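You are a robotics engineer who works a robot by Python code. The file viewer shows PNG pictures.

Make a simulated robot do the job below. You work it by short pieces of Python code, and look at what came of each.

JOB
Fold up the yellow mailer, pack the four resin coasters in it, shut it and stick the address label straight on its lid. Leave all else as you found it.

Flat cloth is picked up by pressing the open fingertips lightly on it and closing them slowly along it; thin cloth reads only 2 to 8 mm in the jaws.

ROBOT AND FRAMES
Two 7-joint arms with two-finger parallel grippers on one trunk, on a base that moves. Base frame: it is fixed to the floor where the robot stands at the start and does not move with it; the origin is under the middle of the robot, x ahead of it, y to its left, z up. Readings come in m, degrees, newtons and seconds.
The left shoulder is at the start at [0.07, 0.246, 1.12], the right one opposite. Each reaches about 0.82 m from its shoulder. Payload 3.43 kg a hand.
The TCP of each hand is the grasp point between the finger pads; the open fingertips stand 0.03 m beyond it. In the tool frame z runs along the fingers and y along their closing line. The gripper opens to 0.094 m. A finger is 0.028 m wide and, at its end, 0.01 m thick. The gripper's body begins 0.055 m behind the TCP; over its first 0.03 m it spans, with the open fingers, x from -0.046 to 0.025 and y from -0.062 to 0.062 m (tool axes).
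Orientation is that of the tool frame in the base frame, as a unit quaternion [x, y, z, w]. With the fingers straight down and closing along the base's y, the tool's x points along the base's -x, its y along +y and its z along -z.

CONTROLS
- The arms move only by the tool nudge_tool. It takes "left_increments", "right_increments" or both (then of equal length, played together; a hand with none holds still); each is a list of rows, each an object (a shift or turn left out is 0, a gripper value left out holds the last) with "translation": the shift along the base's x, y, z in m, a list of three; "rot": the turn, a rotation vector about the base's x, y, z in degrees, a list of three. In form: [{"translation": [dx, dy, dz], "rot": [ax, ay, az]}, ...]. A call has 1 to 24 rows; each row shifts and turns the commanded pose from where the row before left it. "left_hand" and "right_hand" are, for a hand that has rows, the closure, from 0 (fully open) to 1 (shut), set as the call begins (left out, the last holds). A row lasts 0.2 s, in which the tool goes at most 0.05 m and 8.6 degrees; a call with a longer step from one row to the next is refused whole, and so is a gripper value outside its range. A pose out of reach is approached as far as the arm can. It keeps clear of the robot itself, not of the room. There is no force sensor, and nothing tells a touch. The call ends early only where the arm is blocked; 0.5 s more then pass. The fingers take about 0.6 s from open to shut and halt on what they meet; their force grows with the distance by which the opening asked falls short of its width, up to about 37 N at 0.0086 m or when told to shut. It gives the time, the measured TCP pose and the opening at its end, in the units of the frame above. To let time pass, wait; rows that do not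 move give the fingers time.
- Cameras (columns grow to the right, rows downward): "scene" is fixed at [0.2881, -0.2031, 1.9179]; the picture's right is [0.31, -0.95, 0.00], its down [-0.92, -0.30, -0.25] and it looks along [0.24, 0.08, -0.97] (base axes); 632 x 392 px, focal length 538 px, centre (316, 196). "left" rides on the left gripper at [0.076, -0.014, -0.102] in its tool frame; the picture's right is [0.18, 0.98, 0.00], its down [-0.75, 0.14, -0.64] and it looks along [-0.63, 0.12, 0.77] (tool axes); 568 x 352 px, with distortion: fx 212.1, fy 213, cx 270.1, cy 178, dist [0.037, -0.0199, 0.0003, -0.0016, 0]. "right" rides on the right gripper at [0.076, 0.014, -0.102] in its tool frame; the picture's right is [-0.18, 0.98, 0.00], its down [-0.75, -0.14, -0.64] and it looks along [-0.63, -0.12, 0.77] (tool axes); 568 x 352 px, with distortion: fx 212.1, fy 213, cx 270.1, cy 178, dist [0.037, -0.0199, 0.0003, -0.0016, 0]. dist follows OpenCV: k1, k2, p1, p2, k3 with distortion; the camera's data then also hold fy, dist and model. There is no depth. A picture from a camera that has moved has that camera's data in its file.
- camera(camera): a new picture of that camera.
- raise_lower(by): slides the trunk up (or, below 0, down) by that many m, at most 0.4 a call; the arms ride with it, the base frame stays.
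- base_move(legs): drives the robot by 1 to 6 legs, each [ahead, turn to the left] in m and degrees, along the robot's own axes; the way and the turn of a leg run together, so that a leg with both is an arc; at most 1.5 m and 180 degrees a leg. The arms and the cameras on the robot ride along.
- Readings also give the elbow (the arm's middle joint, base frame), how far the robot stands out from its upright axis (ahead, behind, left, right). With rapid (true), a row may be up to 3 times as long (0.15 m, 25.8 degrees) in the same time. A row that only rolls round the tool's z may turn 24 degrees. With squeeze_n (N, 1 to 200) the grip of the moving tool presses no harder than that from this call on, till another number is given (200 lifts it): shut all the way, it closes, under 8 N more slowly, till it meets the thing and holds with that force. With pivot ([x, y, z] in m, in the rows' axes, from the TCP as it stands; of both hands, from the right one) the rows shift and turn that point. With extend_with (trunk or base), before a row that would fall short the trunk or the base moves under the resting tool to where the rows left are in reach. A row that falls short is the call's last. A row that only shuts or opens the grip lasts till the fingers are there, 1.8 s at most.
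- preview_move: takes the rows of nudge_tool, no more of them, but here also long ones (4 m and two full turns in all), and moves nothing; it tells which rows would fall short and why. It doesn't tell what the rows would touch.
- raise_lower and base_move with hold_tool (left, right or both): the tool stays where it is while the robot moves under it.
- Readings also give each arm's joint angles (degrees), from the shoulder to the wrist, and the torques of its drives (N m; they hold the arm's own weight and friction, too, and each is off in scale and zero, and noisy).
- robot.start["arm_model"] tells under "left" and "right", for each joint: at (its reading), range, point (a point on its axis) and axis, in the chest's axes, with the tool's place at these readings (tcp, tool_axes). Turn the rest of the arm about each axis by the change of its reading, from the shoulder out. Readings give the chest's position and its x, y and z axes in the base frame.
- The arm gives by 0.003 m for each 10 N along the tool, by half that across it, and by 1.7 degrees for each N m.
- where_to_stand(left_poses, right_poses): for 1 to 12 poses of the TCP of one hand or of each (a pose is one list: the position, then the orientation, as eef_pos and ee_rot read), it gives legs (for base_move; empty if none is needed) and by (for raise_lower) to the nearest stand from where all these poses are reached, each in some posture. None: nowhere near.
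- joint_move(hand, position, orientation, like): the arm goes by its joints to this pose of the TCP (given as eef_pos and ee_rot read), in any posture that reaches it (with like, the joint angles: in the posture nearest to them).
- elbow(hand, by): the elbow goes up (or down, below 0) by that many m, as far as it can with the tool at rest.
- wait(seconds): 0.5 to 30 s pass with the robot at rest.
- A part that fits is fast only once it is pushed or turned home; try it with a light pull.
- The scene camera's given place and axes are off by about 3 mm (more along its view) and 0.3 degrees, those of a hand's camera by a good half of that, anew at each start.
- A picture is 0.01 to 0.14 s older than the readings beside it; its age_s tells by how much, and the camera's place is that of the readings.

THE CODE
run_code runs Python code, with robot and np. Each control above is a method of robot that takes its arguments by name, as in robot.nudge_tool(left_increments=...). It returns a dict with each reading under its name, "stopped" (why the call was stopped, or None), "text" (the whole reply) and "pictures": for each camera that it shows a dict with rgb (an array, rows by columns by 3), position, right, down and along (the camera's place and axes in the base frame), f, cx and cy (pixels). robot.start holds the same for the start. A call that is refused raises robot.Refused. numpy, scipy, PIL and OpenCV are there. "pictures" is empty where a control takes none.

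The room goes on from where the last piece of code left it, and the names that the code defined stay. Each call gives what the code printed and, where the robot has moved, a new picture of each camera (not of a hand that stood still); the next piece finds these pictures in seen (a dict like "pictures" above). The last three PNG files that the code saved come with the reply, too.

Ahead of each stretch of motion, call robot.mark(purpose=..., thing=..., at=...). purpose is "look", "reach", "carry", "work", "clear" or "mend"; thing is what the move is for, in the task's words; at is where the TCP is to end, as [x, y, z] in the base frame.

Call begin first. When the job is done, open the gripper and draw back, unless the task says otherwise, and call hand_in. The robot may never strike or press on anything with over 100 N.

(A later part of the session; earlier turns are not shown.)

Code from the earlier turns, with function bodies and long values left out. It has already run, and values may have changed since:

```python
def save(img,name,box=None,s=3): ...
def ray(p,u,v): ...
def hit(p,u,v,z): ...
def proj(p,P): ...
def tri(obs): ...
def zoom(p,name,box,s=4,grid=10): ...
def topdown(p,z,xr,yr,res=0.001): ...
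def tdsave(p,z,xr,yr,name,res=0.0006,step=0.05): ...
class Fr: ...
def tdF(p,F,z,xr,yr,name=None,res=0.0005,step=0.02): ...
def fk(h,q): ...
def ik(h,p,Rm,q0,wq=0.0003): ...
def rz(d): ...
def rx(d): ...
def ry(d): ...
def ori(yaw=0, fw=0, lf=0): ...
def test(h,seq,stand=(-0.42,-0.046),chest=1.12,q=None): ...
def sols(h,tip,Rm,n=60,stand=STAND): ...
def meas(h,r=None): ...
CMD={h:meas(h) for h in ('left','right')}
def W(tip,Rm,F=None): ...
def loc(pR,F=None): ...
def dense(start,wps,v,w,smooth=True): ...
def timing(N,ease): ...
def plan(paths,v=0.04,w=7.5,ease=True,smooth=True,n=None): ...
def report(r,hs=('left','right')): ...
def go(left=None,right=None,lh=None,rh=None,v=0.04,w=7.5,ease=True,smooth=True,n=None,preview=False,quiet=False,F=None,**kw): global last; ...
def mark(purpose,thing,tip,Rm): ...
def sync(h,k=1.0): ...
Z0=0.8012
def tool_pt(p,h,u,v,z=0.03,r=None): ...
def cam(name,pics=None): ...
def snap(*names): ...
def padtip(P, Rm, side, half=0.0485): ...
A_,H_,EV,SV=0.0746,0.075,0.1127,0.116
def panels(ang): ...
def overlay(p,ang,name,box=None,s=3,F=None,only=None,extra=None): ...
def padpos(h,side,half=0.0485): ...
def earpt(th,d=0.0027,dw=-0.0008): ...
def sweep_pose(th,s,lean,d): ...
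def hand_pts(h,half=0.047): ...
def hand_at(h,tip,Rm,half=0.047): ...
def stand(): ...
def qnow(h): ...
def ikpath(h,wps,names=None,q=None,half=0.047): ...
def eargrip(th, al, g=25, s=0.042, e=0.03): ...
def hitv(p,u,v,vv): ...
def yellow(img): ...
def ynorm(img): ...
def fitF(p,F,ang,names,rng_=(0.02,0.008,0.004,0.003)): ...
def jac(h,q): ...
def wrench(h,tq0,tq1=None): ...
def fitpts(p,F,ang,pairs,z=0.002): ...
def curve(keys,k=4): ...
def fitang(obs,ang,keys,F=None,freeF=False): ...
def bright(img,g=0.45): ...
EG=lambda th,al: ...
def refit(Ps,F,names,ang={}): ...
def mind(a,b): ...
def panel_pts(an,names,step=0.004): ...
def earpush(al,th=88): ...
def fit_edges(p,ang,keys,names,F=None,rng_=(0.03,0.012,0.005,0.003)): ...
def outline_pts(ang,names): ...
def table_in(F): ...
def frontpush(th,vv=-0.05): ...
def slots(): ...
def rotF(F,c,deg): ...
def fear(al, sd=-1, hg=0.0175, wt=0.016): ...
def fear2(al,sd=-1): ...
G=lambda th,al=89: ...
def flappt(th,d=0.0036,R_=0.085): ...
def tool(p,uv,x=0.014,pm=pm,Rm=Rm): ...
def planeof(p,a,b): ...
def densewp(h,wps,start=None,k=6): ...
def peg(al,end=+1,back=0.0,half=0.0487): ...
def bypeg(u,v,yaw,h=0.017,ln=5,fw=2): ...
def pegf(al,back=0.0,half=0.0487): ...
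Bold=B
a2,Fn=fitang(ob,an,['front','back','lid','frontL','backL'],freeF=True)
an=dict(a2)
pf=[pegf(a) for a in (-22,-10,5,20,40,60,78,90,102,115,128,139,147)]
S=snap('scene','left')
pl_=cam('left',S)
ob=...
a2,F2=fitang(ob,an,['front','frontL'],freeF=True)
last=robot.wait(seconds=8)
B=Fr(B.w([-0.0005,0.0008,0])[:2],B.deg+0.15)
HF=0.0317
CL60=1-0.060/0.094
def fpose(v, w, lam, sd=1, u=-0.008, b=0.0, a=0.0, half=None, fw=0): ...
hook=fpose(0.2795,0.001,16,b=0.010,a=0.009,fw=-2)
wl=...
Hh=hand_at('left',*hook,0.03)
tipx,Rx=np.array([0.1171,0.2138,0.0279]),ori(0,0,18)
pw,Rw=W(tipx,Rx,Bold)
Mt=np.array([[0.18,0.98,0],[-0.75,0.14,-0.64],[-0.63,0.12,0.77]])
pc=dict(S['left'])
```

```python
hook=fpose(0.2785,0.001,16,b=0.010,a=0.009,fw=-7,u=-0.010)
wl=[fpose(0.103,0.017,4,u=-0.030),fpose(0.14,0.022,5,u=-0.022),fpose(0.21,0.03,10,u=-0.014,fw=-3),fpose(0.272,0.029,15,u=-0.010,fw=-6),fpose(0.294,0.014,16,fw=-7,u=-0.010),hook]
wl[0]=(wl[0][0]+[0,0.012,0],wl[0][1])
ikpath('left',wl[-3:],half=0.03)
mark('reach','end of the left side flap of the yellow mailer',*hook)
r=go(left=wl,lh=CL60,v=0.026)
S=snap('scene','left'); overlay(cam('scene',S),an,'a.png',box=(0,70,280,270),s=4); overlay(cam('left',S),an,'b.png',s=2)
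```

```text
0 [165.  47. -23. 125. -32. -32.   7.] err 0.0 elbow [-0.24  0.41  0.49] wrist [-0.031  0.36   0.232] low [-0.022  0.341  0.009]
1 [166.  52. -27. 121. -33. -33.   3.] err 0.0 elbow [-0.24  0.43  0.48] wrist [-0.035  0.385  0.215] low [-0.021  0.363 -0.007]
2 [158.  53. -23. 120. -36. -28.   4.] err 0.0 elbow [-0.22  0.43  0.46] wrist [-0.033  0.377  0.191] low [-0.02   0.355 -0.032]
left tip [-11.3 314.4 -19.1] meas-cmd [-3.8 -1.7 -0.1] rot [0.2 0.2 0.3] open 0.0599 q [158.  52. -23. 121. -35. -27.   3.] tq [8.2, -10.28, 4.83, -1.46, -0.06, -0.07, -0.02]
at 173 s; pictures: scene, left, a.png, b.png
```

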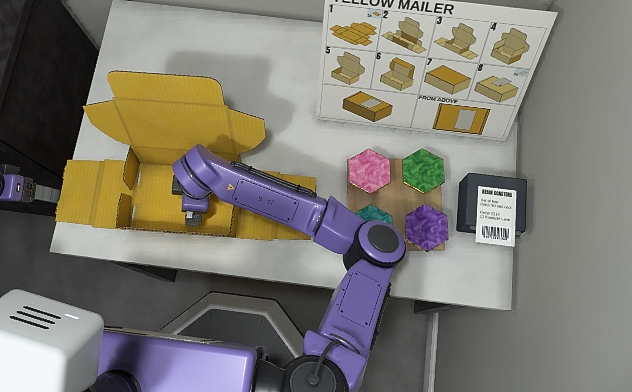

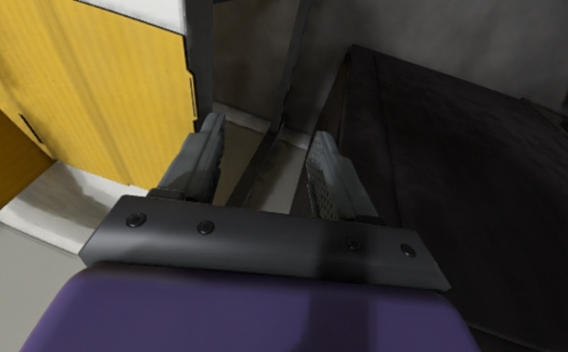

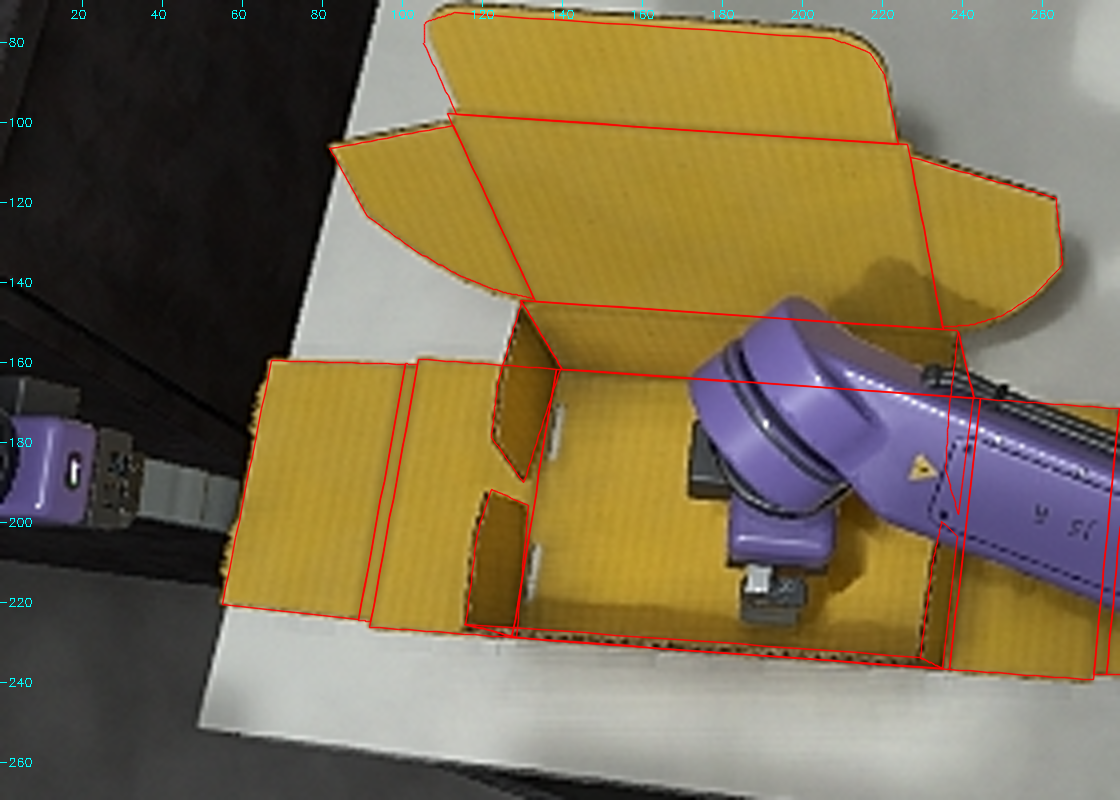

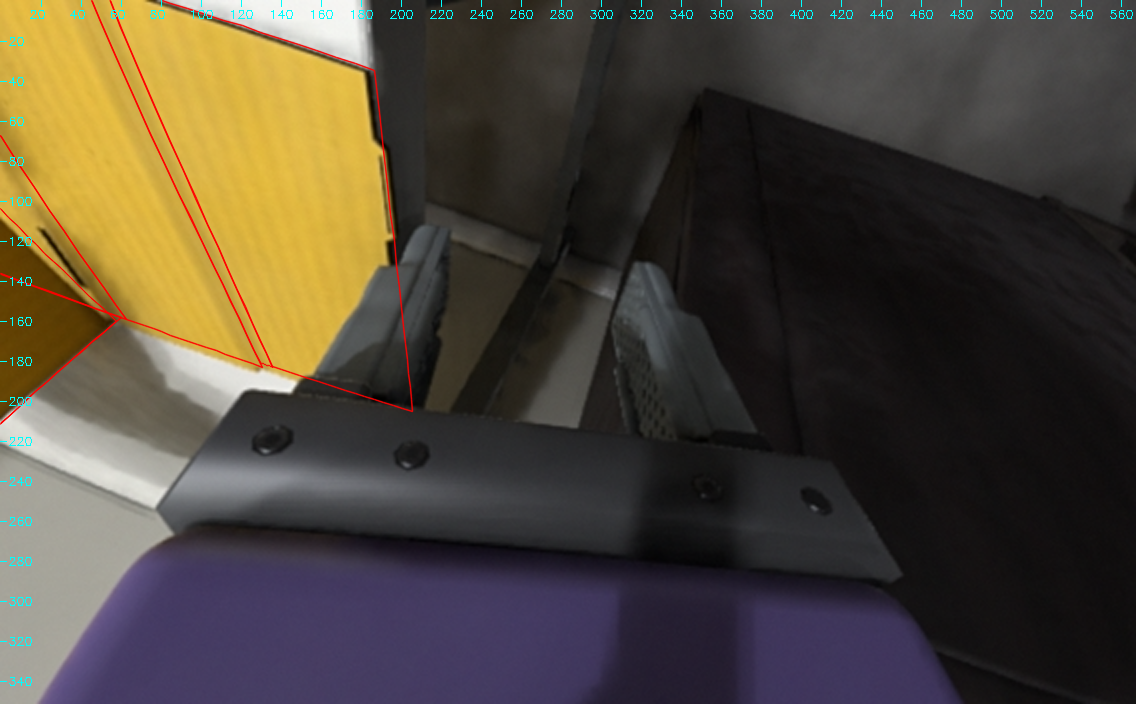

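```python
E=[(0.273,0.001,16,-7),(0.2700,0.003,16,-7),(0.2680,0.012,17,-7),(0.2655,0.026,18,-6),(0.2595,0.048,20,-5),(0.237,0.084,24,-3),(0.206,0.109,28,0)]
wl=[fpose(v,w,l,b=0.010,a=0.009,fw=f,u=-0.005) for v,w,l,f in E]
mark('work','raise the left side wall',*wl[-1])
r=go(left=wl[:4],v=0.006,quiet=True)
S=snap('scene','left'); overlay(cam('left',S),an,'b.png',s=2); report(last,['left'])
```

```text
left tip [ -5.6 305.2   6.4] meas-cmd [-2.8  2.8  1.7] rot [ 0.5 -0.2  0.6] open 0.0596 q [162.  51. -23. 122. -30. -32.   4.] tq [7.83, -8.52, 6.21, 0.02, 0.44, -0.33, -0.16]
at 175 s; pictures: scene, left, b.png
```

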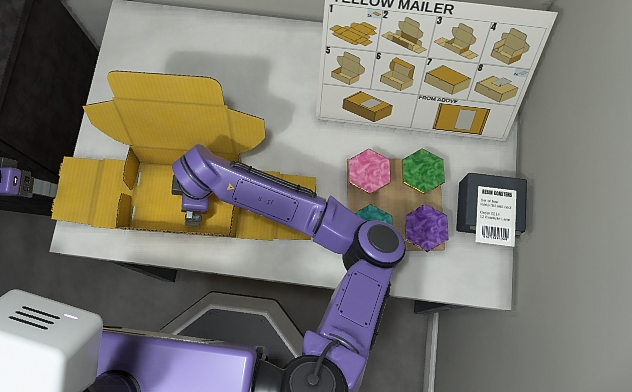

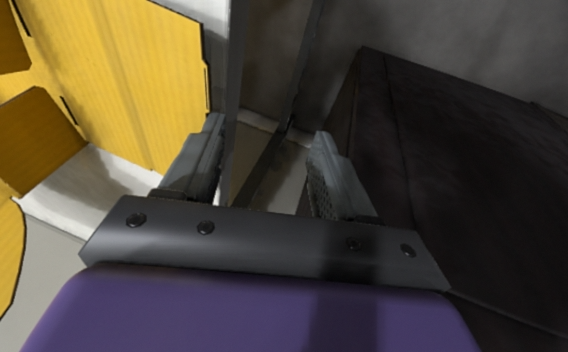

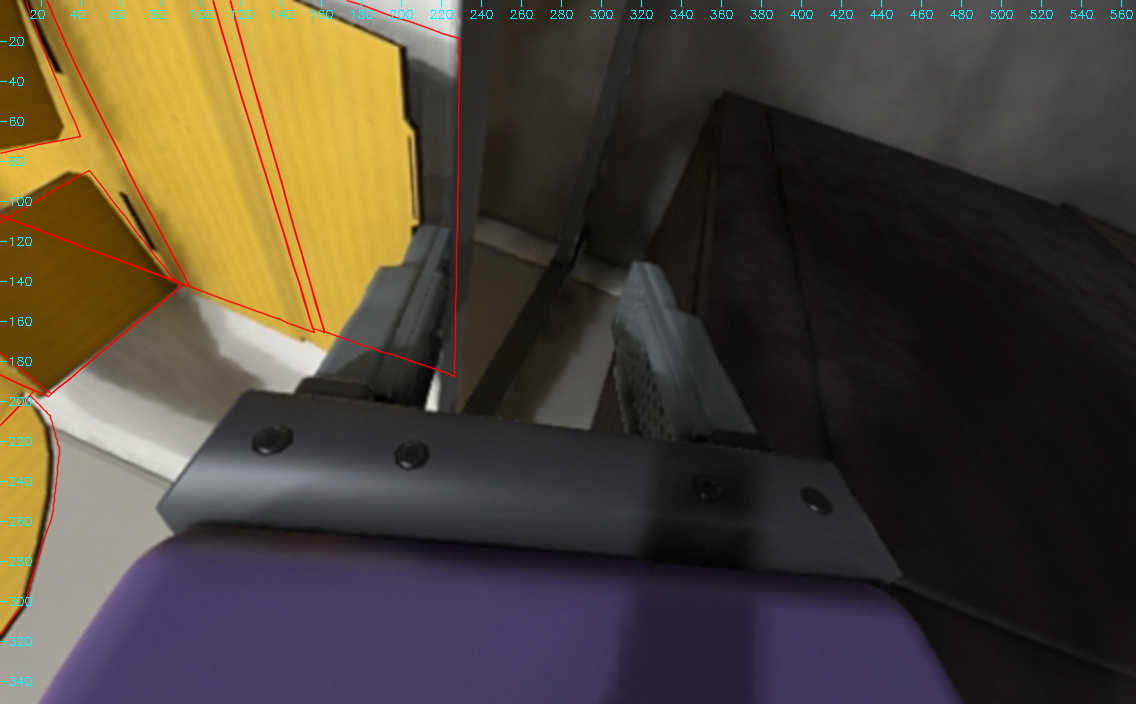

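```python
pl_=cam('left',S); ps=cam('scene',S)
zoom(S['scene'],'a.png',(30,140,150,240),s=8)
ob=[(pl_,'inL',1,(200.5,23)),(pl_,'sideL',2,(151,170)),(pl_,'sideL',3,(90,142)),(ps,'inL',1,(51.5,219)),(ps,'inL',2,(64.5,156.5))]
a2,F2=fitang(ob,an,['sideL','inL'],freeF=False)
a2,F2=fitang(ob,an,['sideL','inL'],freeF=True)
overlay(pl_,a2,'b.png',s=2,F=F2); overlay(ps,a2,'c.png',box=(30,120,330,260),s=4,F=F2)
```

```text
{'sideL': 5.4, 'inL': 7.3} res [ 0.5  1.9  0.4 -0.1  4.1  0.7 -0.8 -0.9 -1.2 -0.4] 
{'sideL': 4.9, 'inL': 6.7} res [ 0.   0.1 -1.1 -1.4  2.1 -0.4  0.4 -0.6  0.1 -0. ] (array([-0.0008, -0.0021,  0.    ]), np.float64(13.546724965789812))
at 175 s; pictures: a.png, b.png, c.png
```

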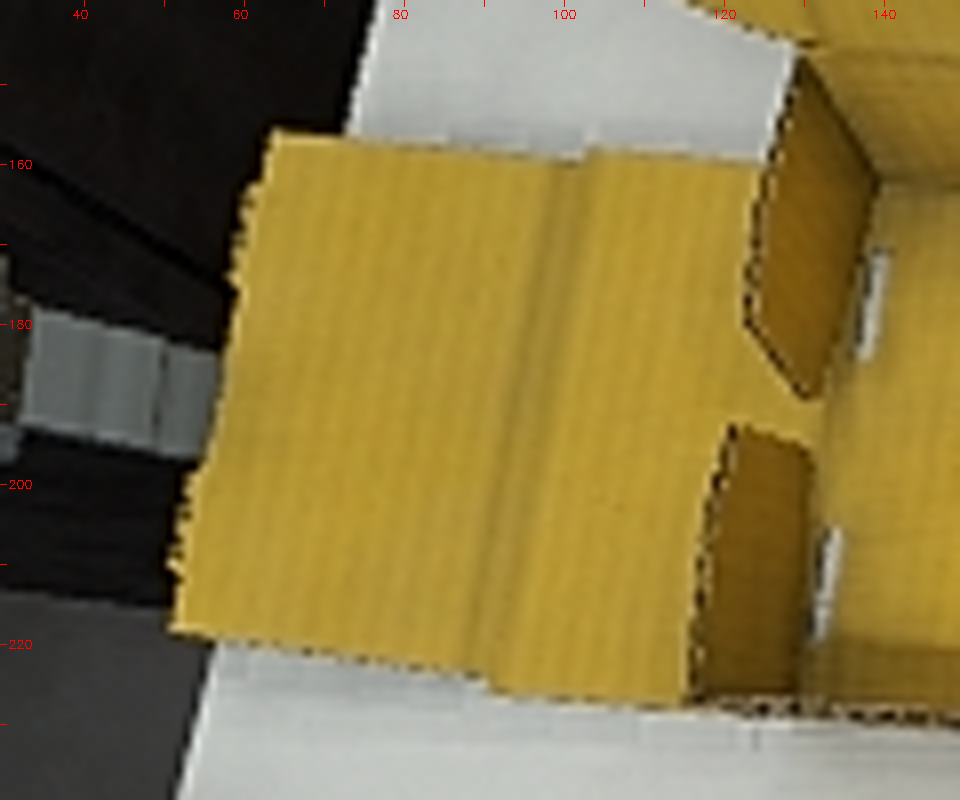

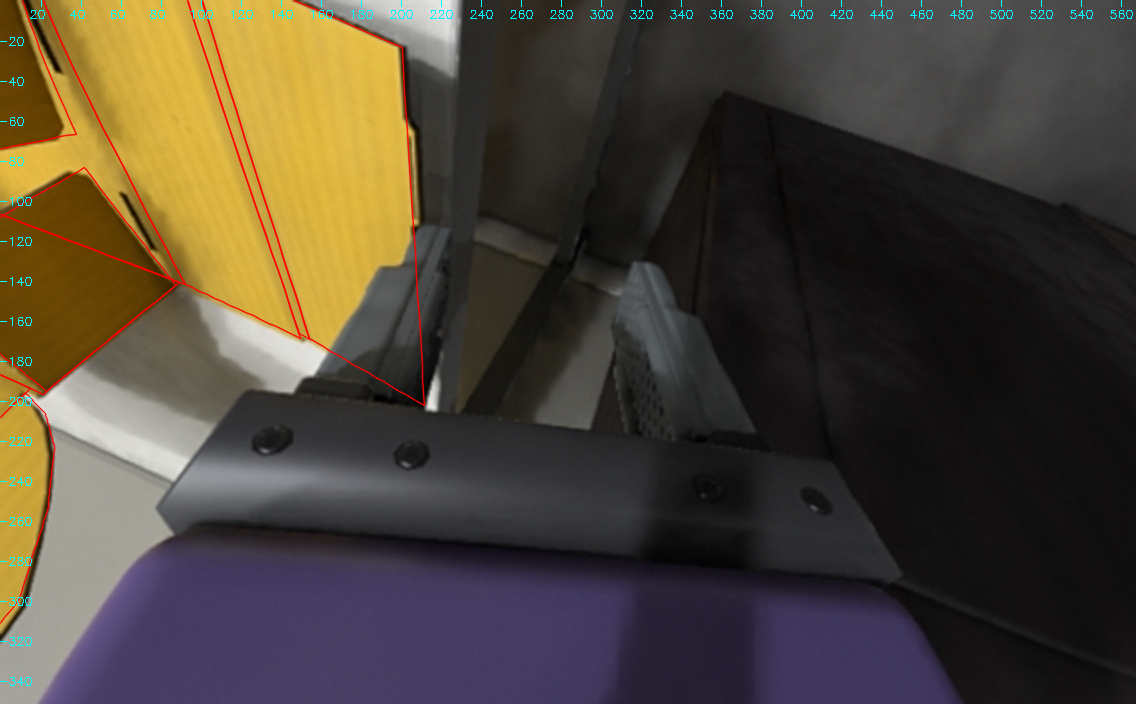

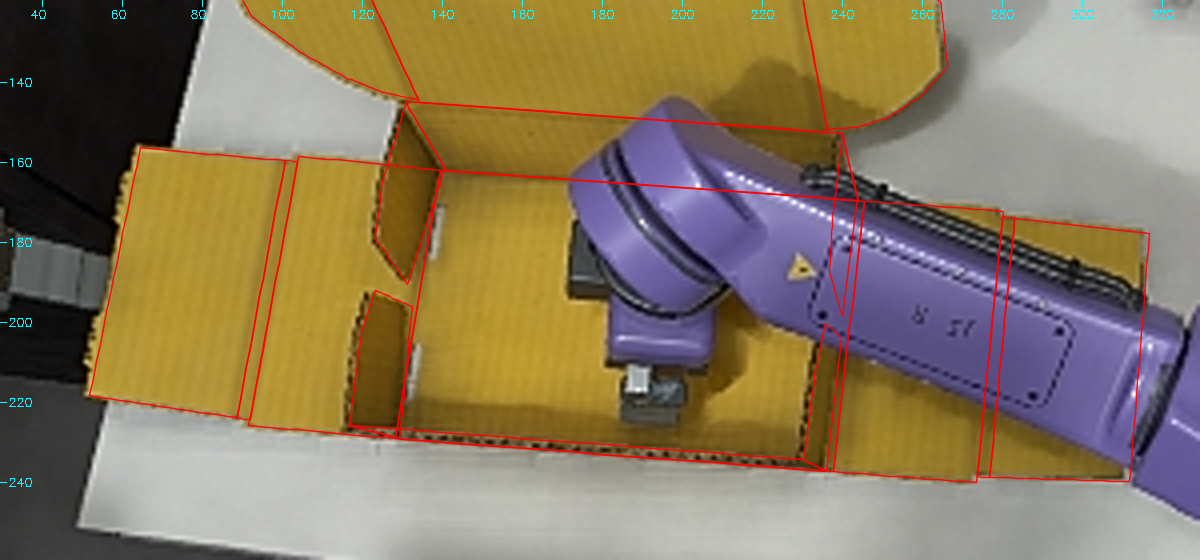

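```python
def polar(D,dr,lam,sd=1,u=-0.005,fw=0):
    return fpose(SV+D*np.cos(np.radians(dr)),0.001+D*np.sin(np.radians(dr)),lam,sd=sd,b=0.0095,a=0.002,u=u,fw=fw)
t,Rm=loc(CMD['left']); Tn=t-(HF+0.0095)*Rm[:,1]-0.002*Rm[:,2]; print(Tn,np.hypot(Tn[1]-SV,Tn[2]),np.degrees(np.arctan2(Tn[2]-0.001,Tn[1]-SV)))
wl=[polar(0.1445,11.5,25,fw=-6),polar(0.138,20,31,fw=-5),polar(0.130,33,35,fw=-3),polar(0.124,48,37,fw=-1),polar(0.120,65,39),polar(0.116,80,41)]
ikpath('left',wl+[polar(0.108,110,42)],half=0.03)
print([hand_at('left',t,Rm,0.03)[hand_at('left',t,Rm,0.03)[:,2]<0.14].max(0).round(3) for t,Rm in wl[:3]])
mark('work','raise the left side wall',*wl[-1])
r=go(left=wl,v=0.016,quiet=True)
S=snap('scene','left'); an['sideL']=52; an['inL']=67
overlay(cam('left',S),an,'b.png',s=2); overlay(cam('scene',S),an,'a.png',box=(20,110,220,260),s=5); report(last,['left'])
```

```text
[-0.0043  0.2638  0.0192] 0.1490574547517426 7.029146322160925
0 [166.  58. -24. 119. -25. -39.  -1.] err 0.0 elbow [-0.25  0.45  0.45] wrist [-0.024  0.387  0.209] low [-0.015  0.33  -0.008]
1 [169.  62. -25. 117. -19. -46.  -2.] err 0.0 elbow [-0.26  0.46  0.44] wrist [-0.019  0.393  0.213] low [-0.015  0.314  0.004]
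2 [170.  61. -23. 118. -14. -50.  -1.] err 0.0 elbow [-0.26  0.45  0.44] wrist [-0.013  0.384  0.227] low [-0.016  0.29   0.023]
3 [169.  60. -19. 120. -11. -52.   3.] err 0.0 elbow [-0.26  0.45  0.45] wrist [-0.008  0.363  0.242] low [-0.018  0.263  0.042]
4 [167.  59. -14. 123.  -9. -50.   7.] err 0.0 elbow [-0.25  0.45  0.45] wrist [-0.005  0.336  0.253] low [0.009 0.229 0.057]
5 [163.  59.  -8. 125.  -9. -47.   8.] err 0.0 elbow [-0.24  0.44  0.45] wrist [-0.005  0.31   0.253] low [0.009 0.196 0.06 ]
6 [149.  55.   6. 127.  -9. -36.   7.] err 0.0 elbow [-0.2   0.43  0.45] wrist [-0.005  0.256  0.237] low [0.009 0.138 0.047]
[array([0.037, 0.405, 0.14 ]), array([0.039, 0.404, 0.139]), array([0.04 , 0.374, 0.14 ])]
left tip [ -7.6 168.5  85.8] meas-cmd [-2.6  2.6 -0.9] rot [0.2 0.  0.1] open 0.0601 q [162.  49. -11. 125.   6. -44.  -6.] tq [8.07, -7.58, 5.64, -1.49, 0.22, -0.57, -0.13]
at 178 s; pictures: scene, left, b.png, a.png
```

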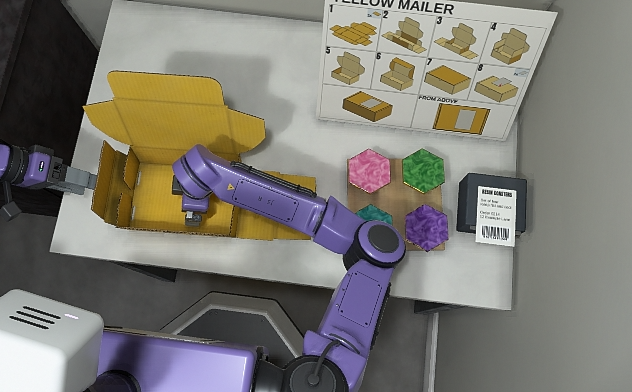

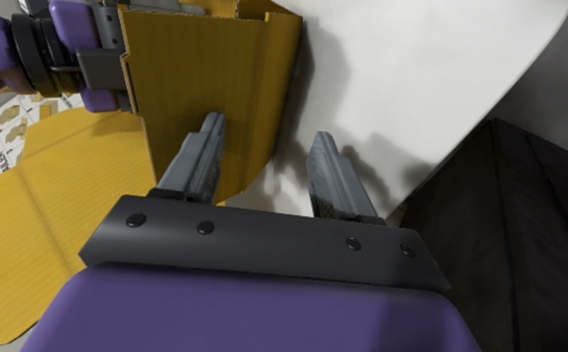

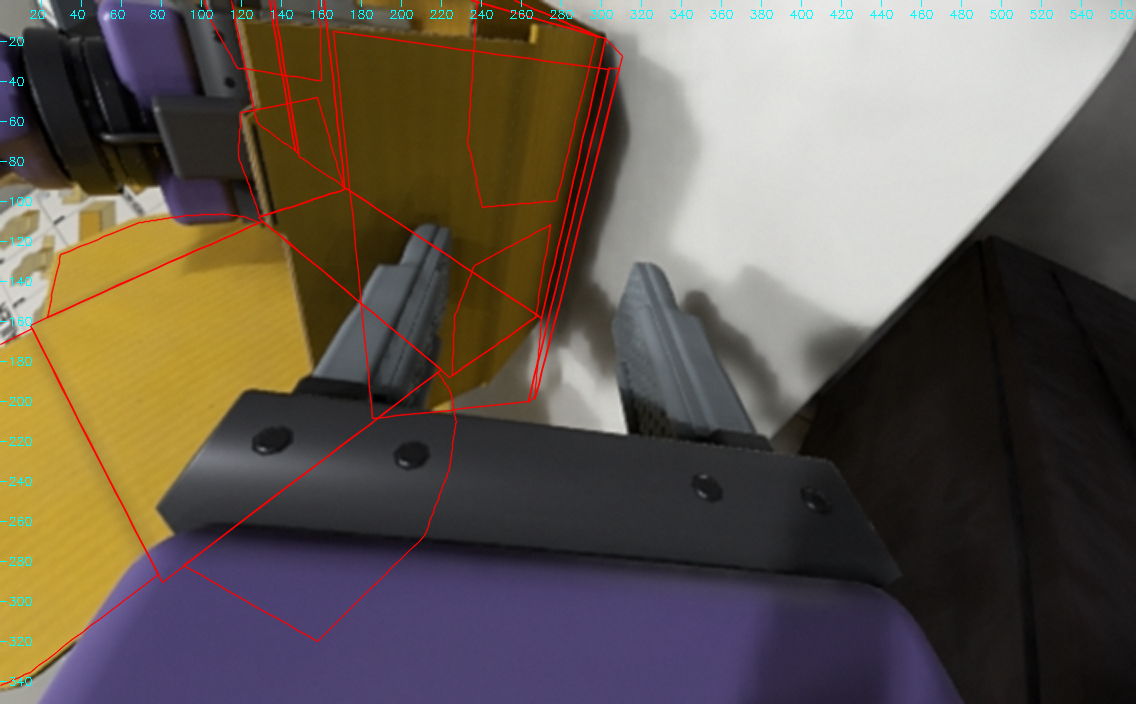

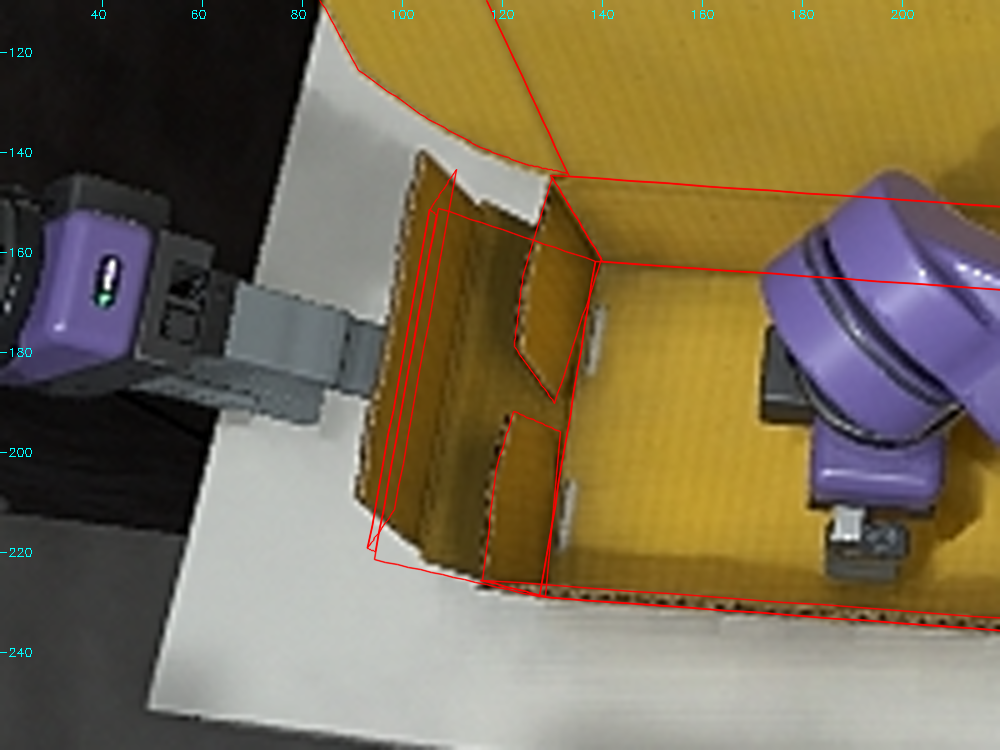

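```python
pl_=cam('left',S); ps=cam('scene',S)
ob=[(pl_,'inL',1,(119.5,11)),(pl_,'sideL',2,(243,191)),(ps,'inL',1,(91,209)),(ps,'inL',2,(104,139.5)),(ps,'sideL',1,(104.5,222)),(ps,'sideL',2,(115.5,149.5))]
a2,F2=fitang(ob,an,['sideL','inL'],freeF=False)
an.update(sideL=a2['sideL'],inL=a2['inL'])
overlay(pl_,an,'b.png',s=2,only=['sideL','inL','stripL']); overlay(ps,an,'a.png',box=(20,110,220,260),s=5)
P=panels(an); print(P['sideL'][1],P['inL'][0],P['inL'][1])
t,Rm=loc(meas('left')); print('T',t-(HF+0.0095)*Rm[:,1]-0.002*Rm[:,2],'O',t+HF*Rm[:,1])
```

```text
{'sideL': 72.7, 'inL': 23.2} res [ 0.1  1.1 -0.7  0.9  0.7 -0.3  0.5 -0.2 -0.6 -1.1  1.   0.4] 
[-0.0746  0.1385  0.0733] [-0.0712  0.1391  0.0798] [-0.068   0.1315  0.1529]
T [-0.0076  0.1386  0.1142] O [-0.0077  0.1925  0.0651]
at 178 s; pictures: b.png, a.png
```

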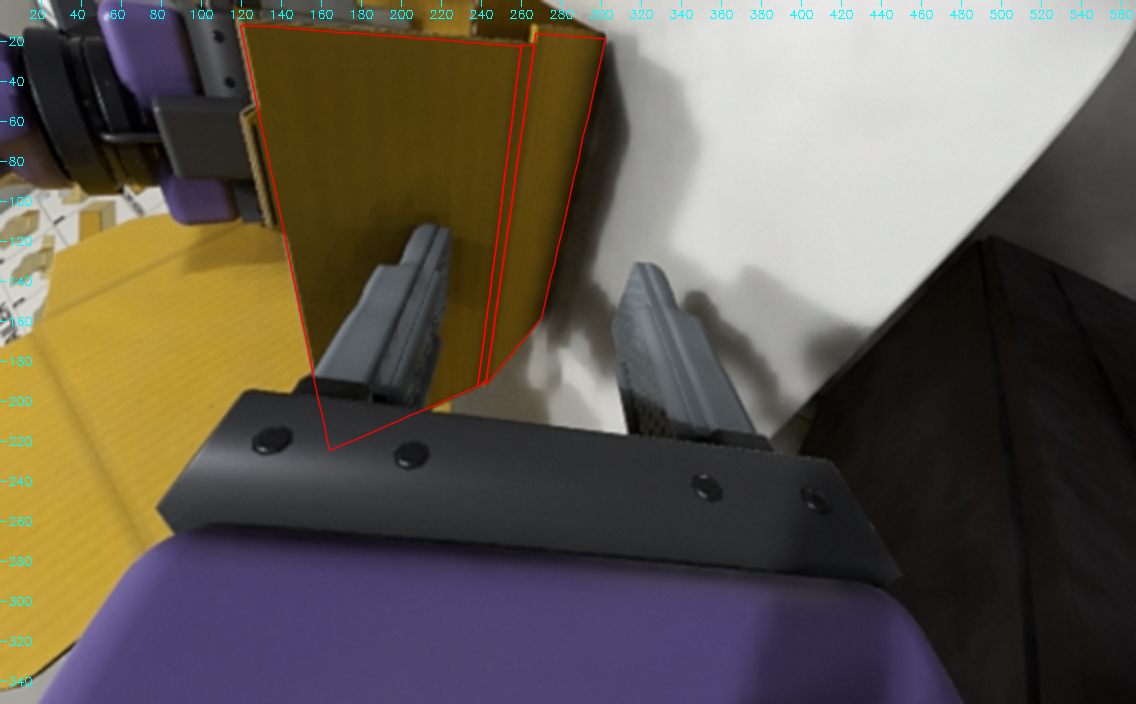

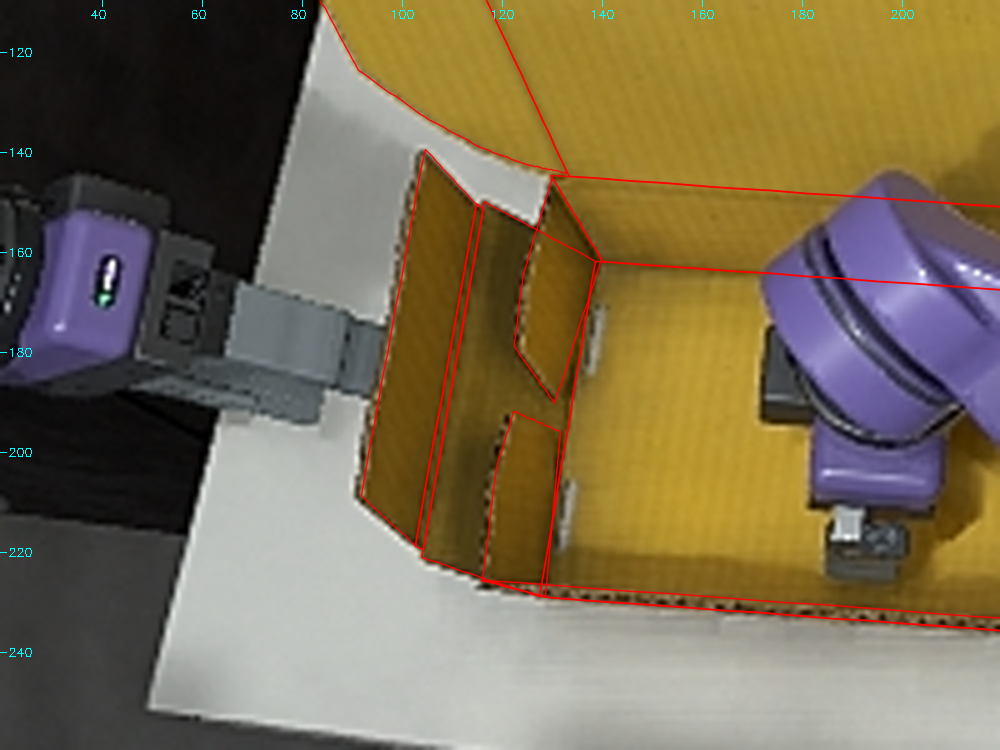

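```python
def rollpath(sd,u=-0.003,dv=0.0,fw=0):
    return [fpose(0.116+dv,0.119,39,sd,b=0.0095,a=0.002,u=u,fw=fw),fpose(0.097+dv,0.120,37,sd,b=0.0095,a=0.002,u=u,fw=fw),fpose(0.082+dv,0.1146,34,sd,b=0.0095,a=0.002,u=u,fw=fw),
            fpose(0.073+dv,0.100,29,sd,u=u,fw=fw),fpose(0.064+dv,0.082,22,sd,u=u,fw=fw),fpose(0.0590+dv,0.0585,16,sd,u=u,fw=fw),fpose(0.0580+dv,0.040,10,sd,u=u,fw=fw)]
wl=rollpath(1,dv=-0.001)
ikpath('left',wl,half=0.03)
print('to right',[round(mind(hand_at('right',*loc(CMD['right'])),hand_at('left',t,Rm,0.03))*1000) for t,Rm in wl[-3:]])
mark('work','roll the left inner wall over the ears',*wl[-1])
r=go(left=wl[:5],v=0.014,quiet=True)
S=snap('scene','left'); an['sideL']=90; an['inL']=90
overlay(cam('left',S),an,'b.png',s=2,only=['sideL','inL','stripL','front','back','base']); overlay(cam('scene',S),an,'a.png',box=(40,110,240,260),s=5); report(last)
```

```text
0 [159.  45.  -6. 126.   7. -41.  -4.] err 0.0 elbow [-0.21  0.4   0.5 ] wrist [-0.003  0.284  0.262] low [0.011 0.177 0.066]
1 [157.  42.  -2. 128.   7. -38.  -2.] err 0.0 elbow [-0.2   0.39  0.51] wrist [-0.003  0.26   0.269] low [0.011 0.16  0.07 ]
2 [156.  37.   1. 129.   7. -35.  -0.] err 0.0 elbow [-0.19  0.37  0.52] wrist [-0.003  0.237  0.272] low [0.011 0.147 0.068]
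3 [154.  30.   5. 129.   8. -31.   3.] err 0.0 elbow [-0.18  0.33  0.53] wrist [-0.003  0.206  0.277] low [0.011 0.135 0.065]
4 [152.  20.   8. 129.   8. -27.   7.] err 0.0 elbow [-0.16  0.29  0.55] wrist [-0.003  0.175  0.274] low [0.011 0.129 0.055]
5 [149.  12.  10. 128.   8. -24.  10.] err 0.0 elbow [-0.15  0.24  0.55] wrist [-0.003  0.149  0.261] low [0.011 0.127 0.039]
6 [147.   3.  11. 127.   9. -23.  14.] err 0.0 elbow [-0.14  0.2   0.55] wrist [-0.003  0.126  0.251] low [0.011 0.128 0.028]
to right [51, 45, 44]
left tip [-6.2 95.5 70.5] meas-cmd [-3.2  3.2  0.4] rot [-0.2 -0.2  0.2] open 0.0601 q [153.  21.   8. 130.   7. -27.   7.] tq [9.61, -2.96, 3.93, -2.24, 0.02, -0.35, -0.05]
right tip [ -1.8 -16.9   6. ] meas-cmd [1.8 0.9 6.8] rot [-0.1  0.   0.1] open 0.0929 q [ 58.  21. 105. 105.  34. 103. 130.] tq [8.21, -0.14, 2.78, 1.15, -0.17, -0.25, -0.01]
at 180 s; pictures: scene, left, b.png, a.png
```

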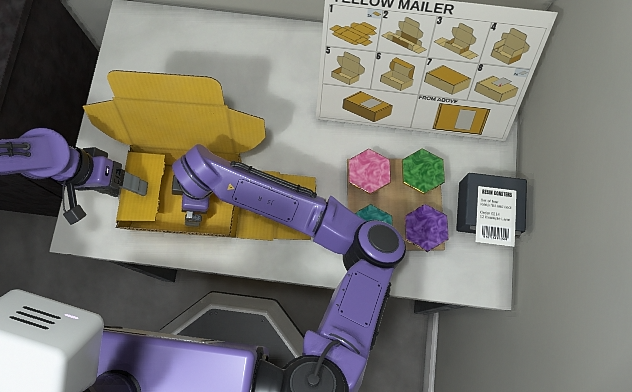

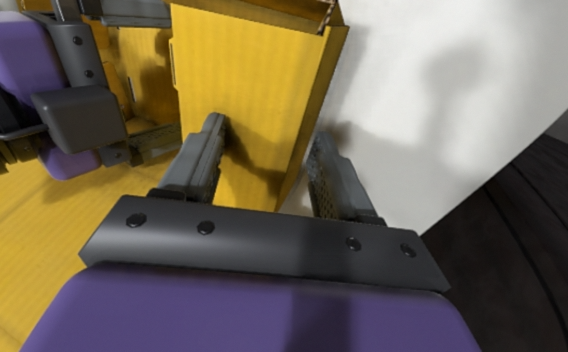

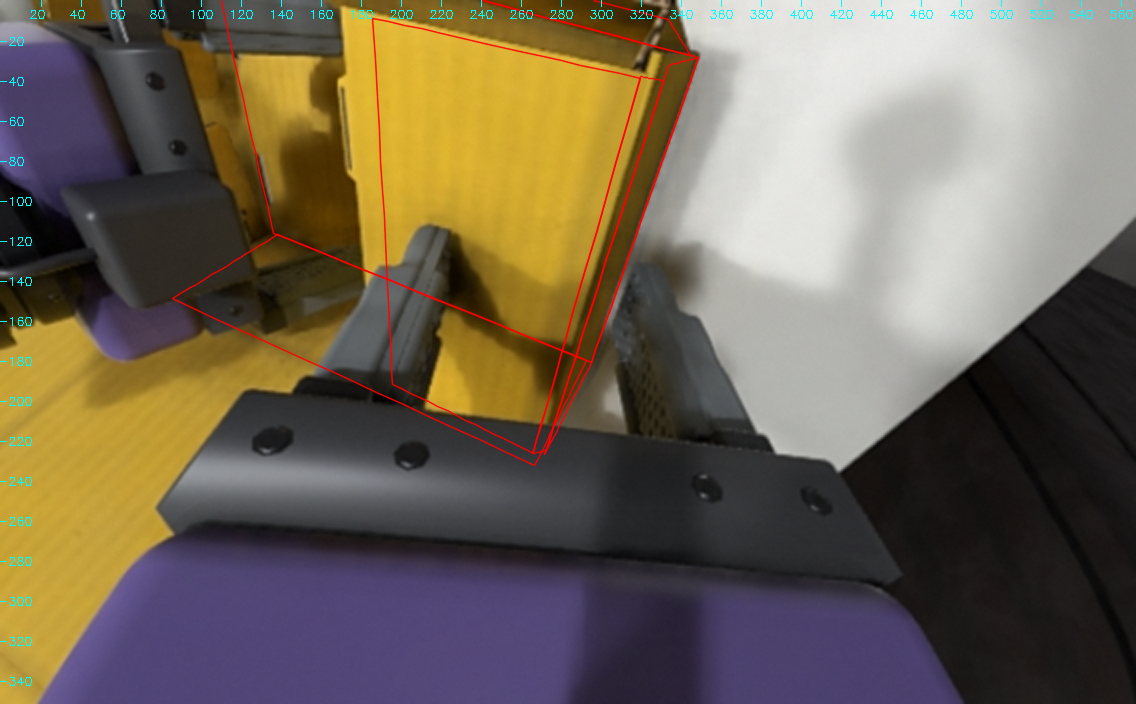

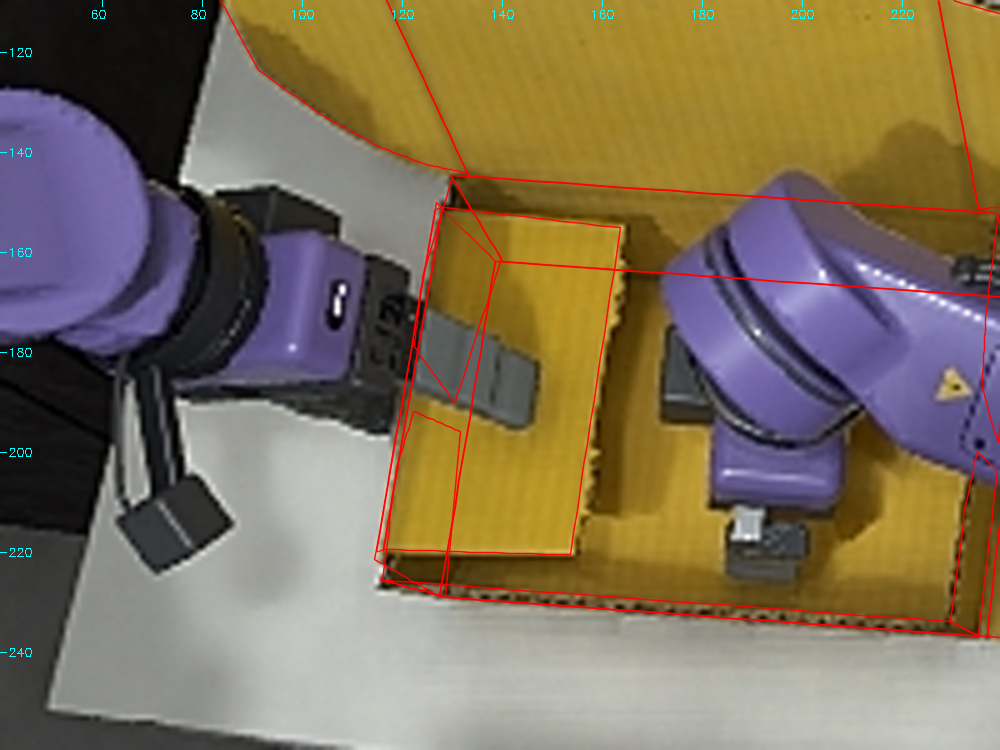

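```python
wl2=wl[5:]+[fpose(0.066,0.029,6,u=-0.002),fpose(0.0775,0.022,2,u=-0.001)]
mark('work','roll the left inner wall over the ears',*wl2[-1])
r=go(left=wl2,v=0.012,quiet=True)
S=snap('scene','left'); an['sideL']=90; an['inL']=152
overlay(cam('left',S),an,'b.png',s=2,only=['sideL','inL','stripL','front','back','base']); overlay(cam('scene',S),an,'a.png',box=(40,110,240,260),s=5); report(last)
```

```text
left tip [ -2.5 110.1  22.6] meas-cmd [-1.5  1.   1.7] rot [-0.2  0.3  0.1] open 0.0602 q [147.  -4.  10. 126.   8. -23.  18.] tq [10.34, 0.8, -1.12, -3.9, -0.32, -0.02, 0.0]
right tip [ -1.7 -16.9   6. ] meas-cmd [1.9 0.9 6.8] rot [-0.1  0.   0.1] open 0.0929 q [ 58.  21. 105. 105.  34. 103. 130.] tq [8.62, -0.12, 2.6, 1.75, -0.12, 0.03, 0.03]
at 182 s; pictures: scene, left, b.png, a.png
```

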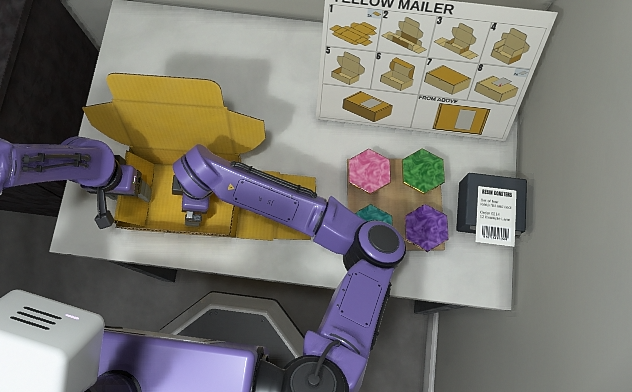

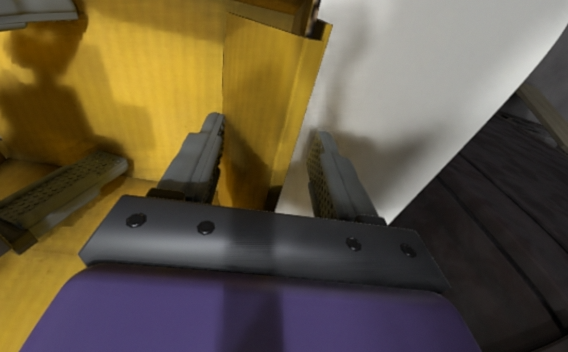

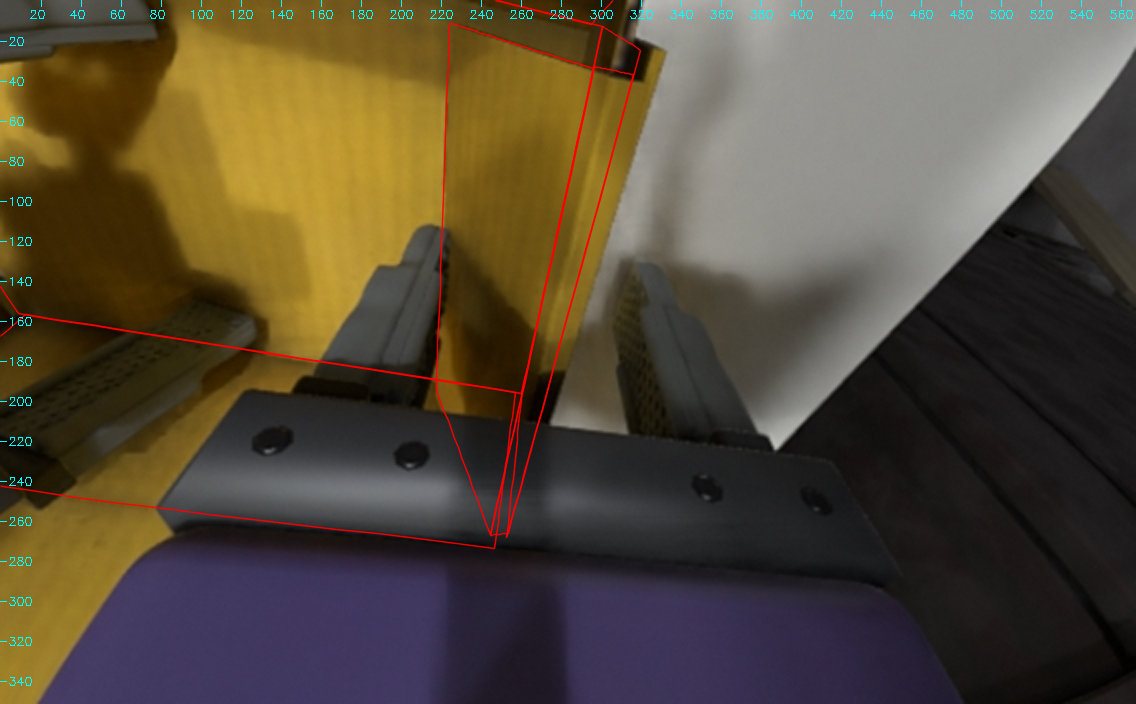

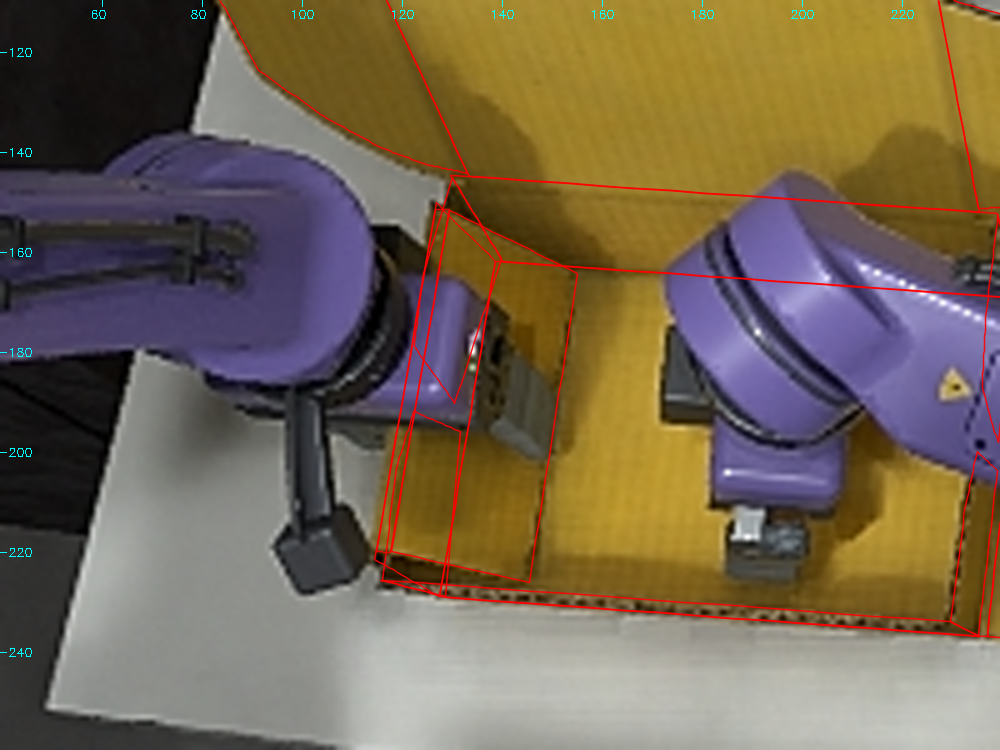

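```python
RV=ori(0,0,0)
mark('work','press the left inner wall home',(0,0.1122,0.014),RV)
r=go(left=[((0,0.1112,0.018),ori(0,0,1)),((0,0.1122,0.0145),RV)],lh=1.0,n=7,squeeze_n=30)
print(r['text'][-600:])
S=snap('scene','left','right'); an['sideL']=90; an['inL']=180
overlay(cam('left',S),an,'b.png',s=2,only=['sideL','inL','stripL','front','back','base']); overlay(cam('scene',S),an,'a.png',box=(40,110,240,260),s=5)
```

```text
left tip [ -2.6 115.3  18.7] meas-cmd [-2.6  3.1  4.2] rot [-0.6 -0.   0.1] open 0.0157 q [146.  -6.   9. 126.   8. -23.  18.] tq [8.77, 1.27, 2.02, -2.53, 0.04, 0.1, -0.07]
right_eef_pos: [0.4794, 0.125, 0.8348]
right_ee_rot: [0.791, -0.598, -0.103, -0.078]
right_opening: 0.0933
right_joint angles: [57.8, 21.4, 105.2, 105.3, 34.1, 102.8, 130.4]
right_joint torques: [8.61, -0.24, 2.34, 1.64, -0.11, 0.15, 0.06]
right_elbow: [0.4563, -0.2522, 0.9801]
left joints allow a turn about the tool's z of: [260.0, -50.0]
trunk travel left (down, up): [-0.7, 0.14]
robot x, y, heading: [0.0895, 0.0077, 10.7]
stands out: [0.467, 0.272, 0.309, 0.388]
chest position: [0.0893, 0.0076, 1.1205]
chest axes: [[0.9829, 0.1841, 0.002], [-0.1841, 0.9829, -0.0003], [-0.002, -0.0001, 1.0]]
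at 184 s; pictures: scene, left, b.png, a.png
```

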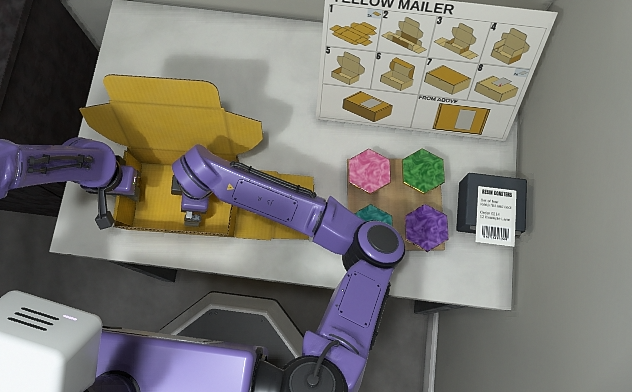

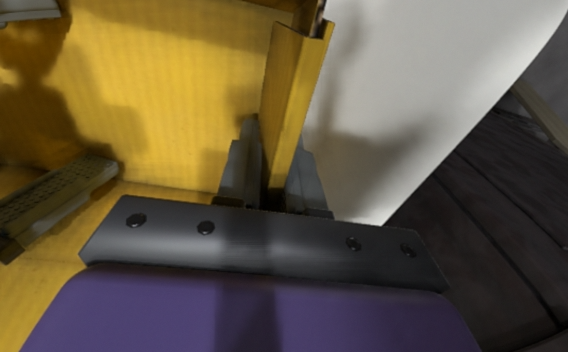

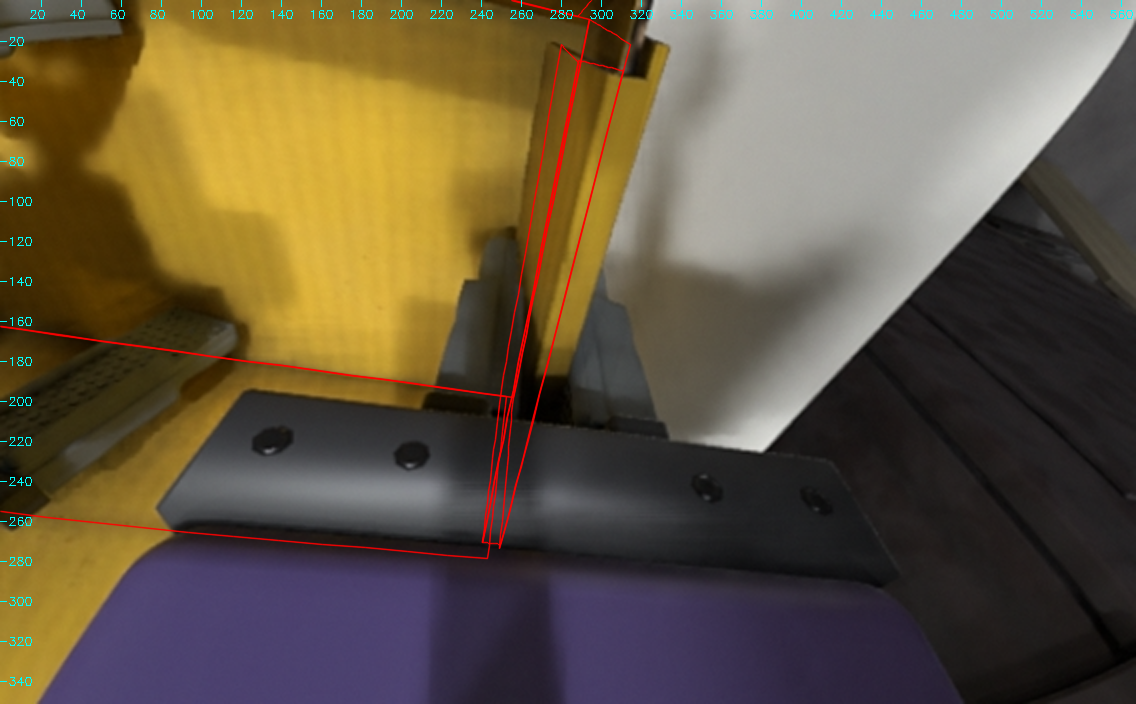

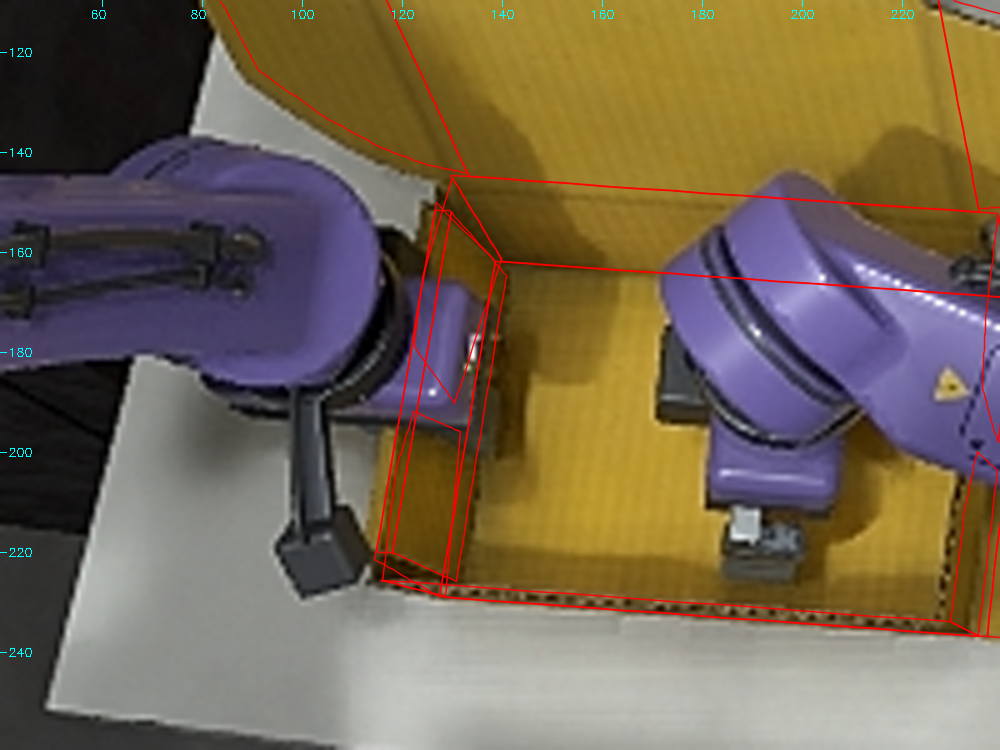

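```python
r=go(left=[((0,0.1155,0.0195),RV)],lh=1.0,n=4,squeeze_n=200)
print(r['text'][:300])
S=snap('scene','left')
overlay(cam('left',S),an,'b.png',box=(200,0,380,220),s=5,only=['sideL','inL','stripL','front','back','base']); overlay(cam('scene',S),an,'a.png',box=(40,110,240,260),s=5)
```

```text
left tip [ -2.  116.3  17.4] meas-cmd [-2.   0.8 -2.1] rot [-0.  -0.1 -0. ] open 0.0124 q [146.  -7.   9. 126.   8. -23.  18.] tq [13.23, 2.51, -0.37, -4.53, -0.25, 0.07, -0.09]
t: 185.3
left_eef_pos: [0.4446, 0.2599, 0.8486]
left_ee_rot: [-0.119, 0.993, 0.0, 0.001]
left_opening: 0.0124
left_joint angles: [146.4, -7.0, 9.0, 125.7, 7.9, -23.2, 18.5]
left_joint torques: [13.23, 2.51, -0.37, -4.53, -0.25, 0.07, -0.09]
left_elbow: [0.3044, 0.2594, 1.3443]
right_eef_pos: [0.4794
at 185 s; pictures: scene, left, b.png, a.png
```

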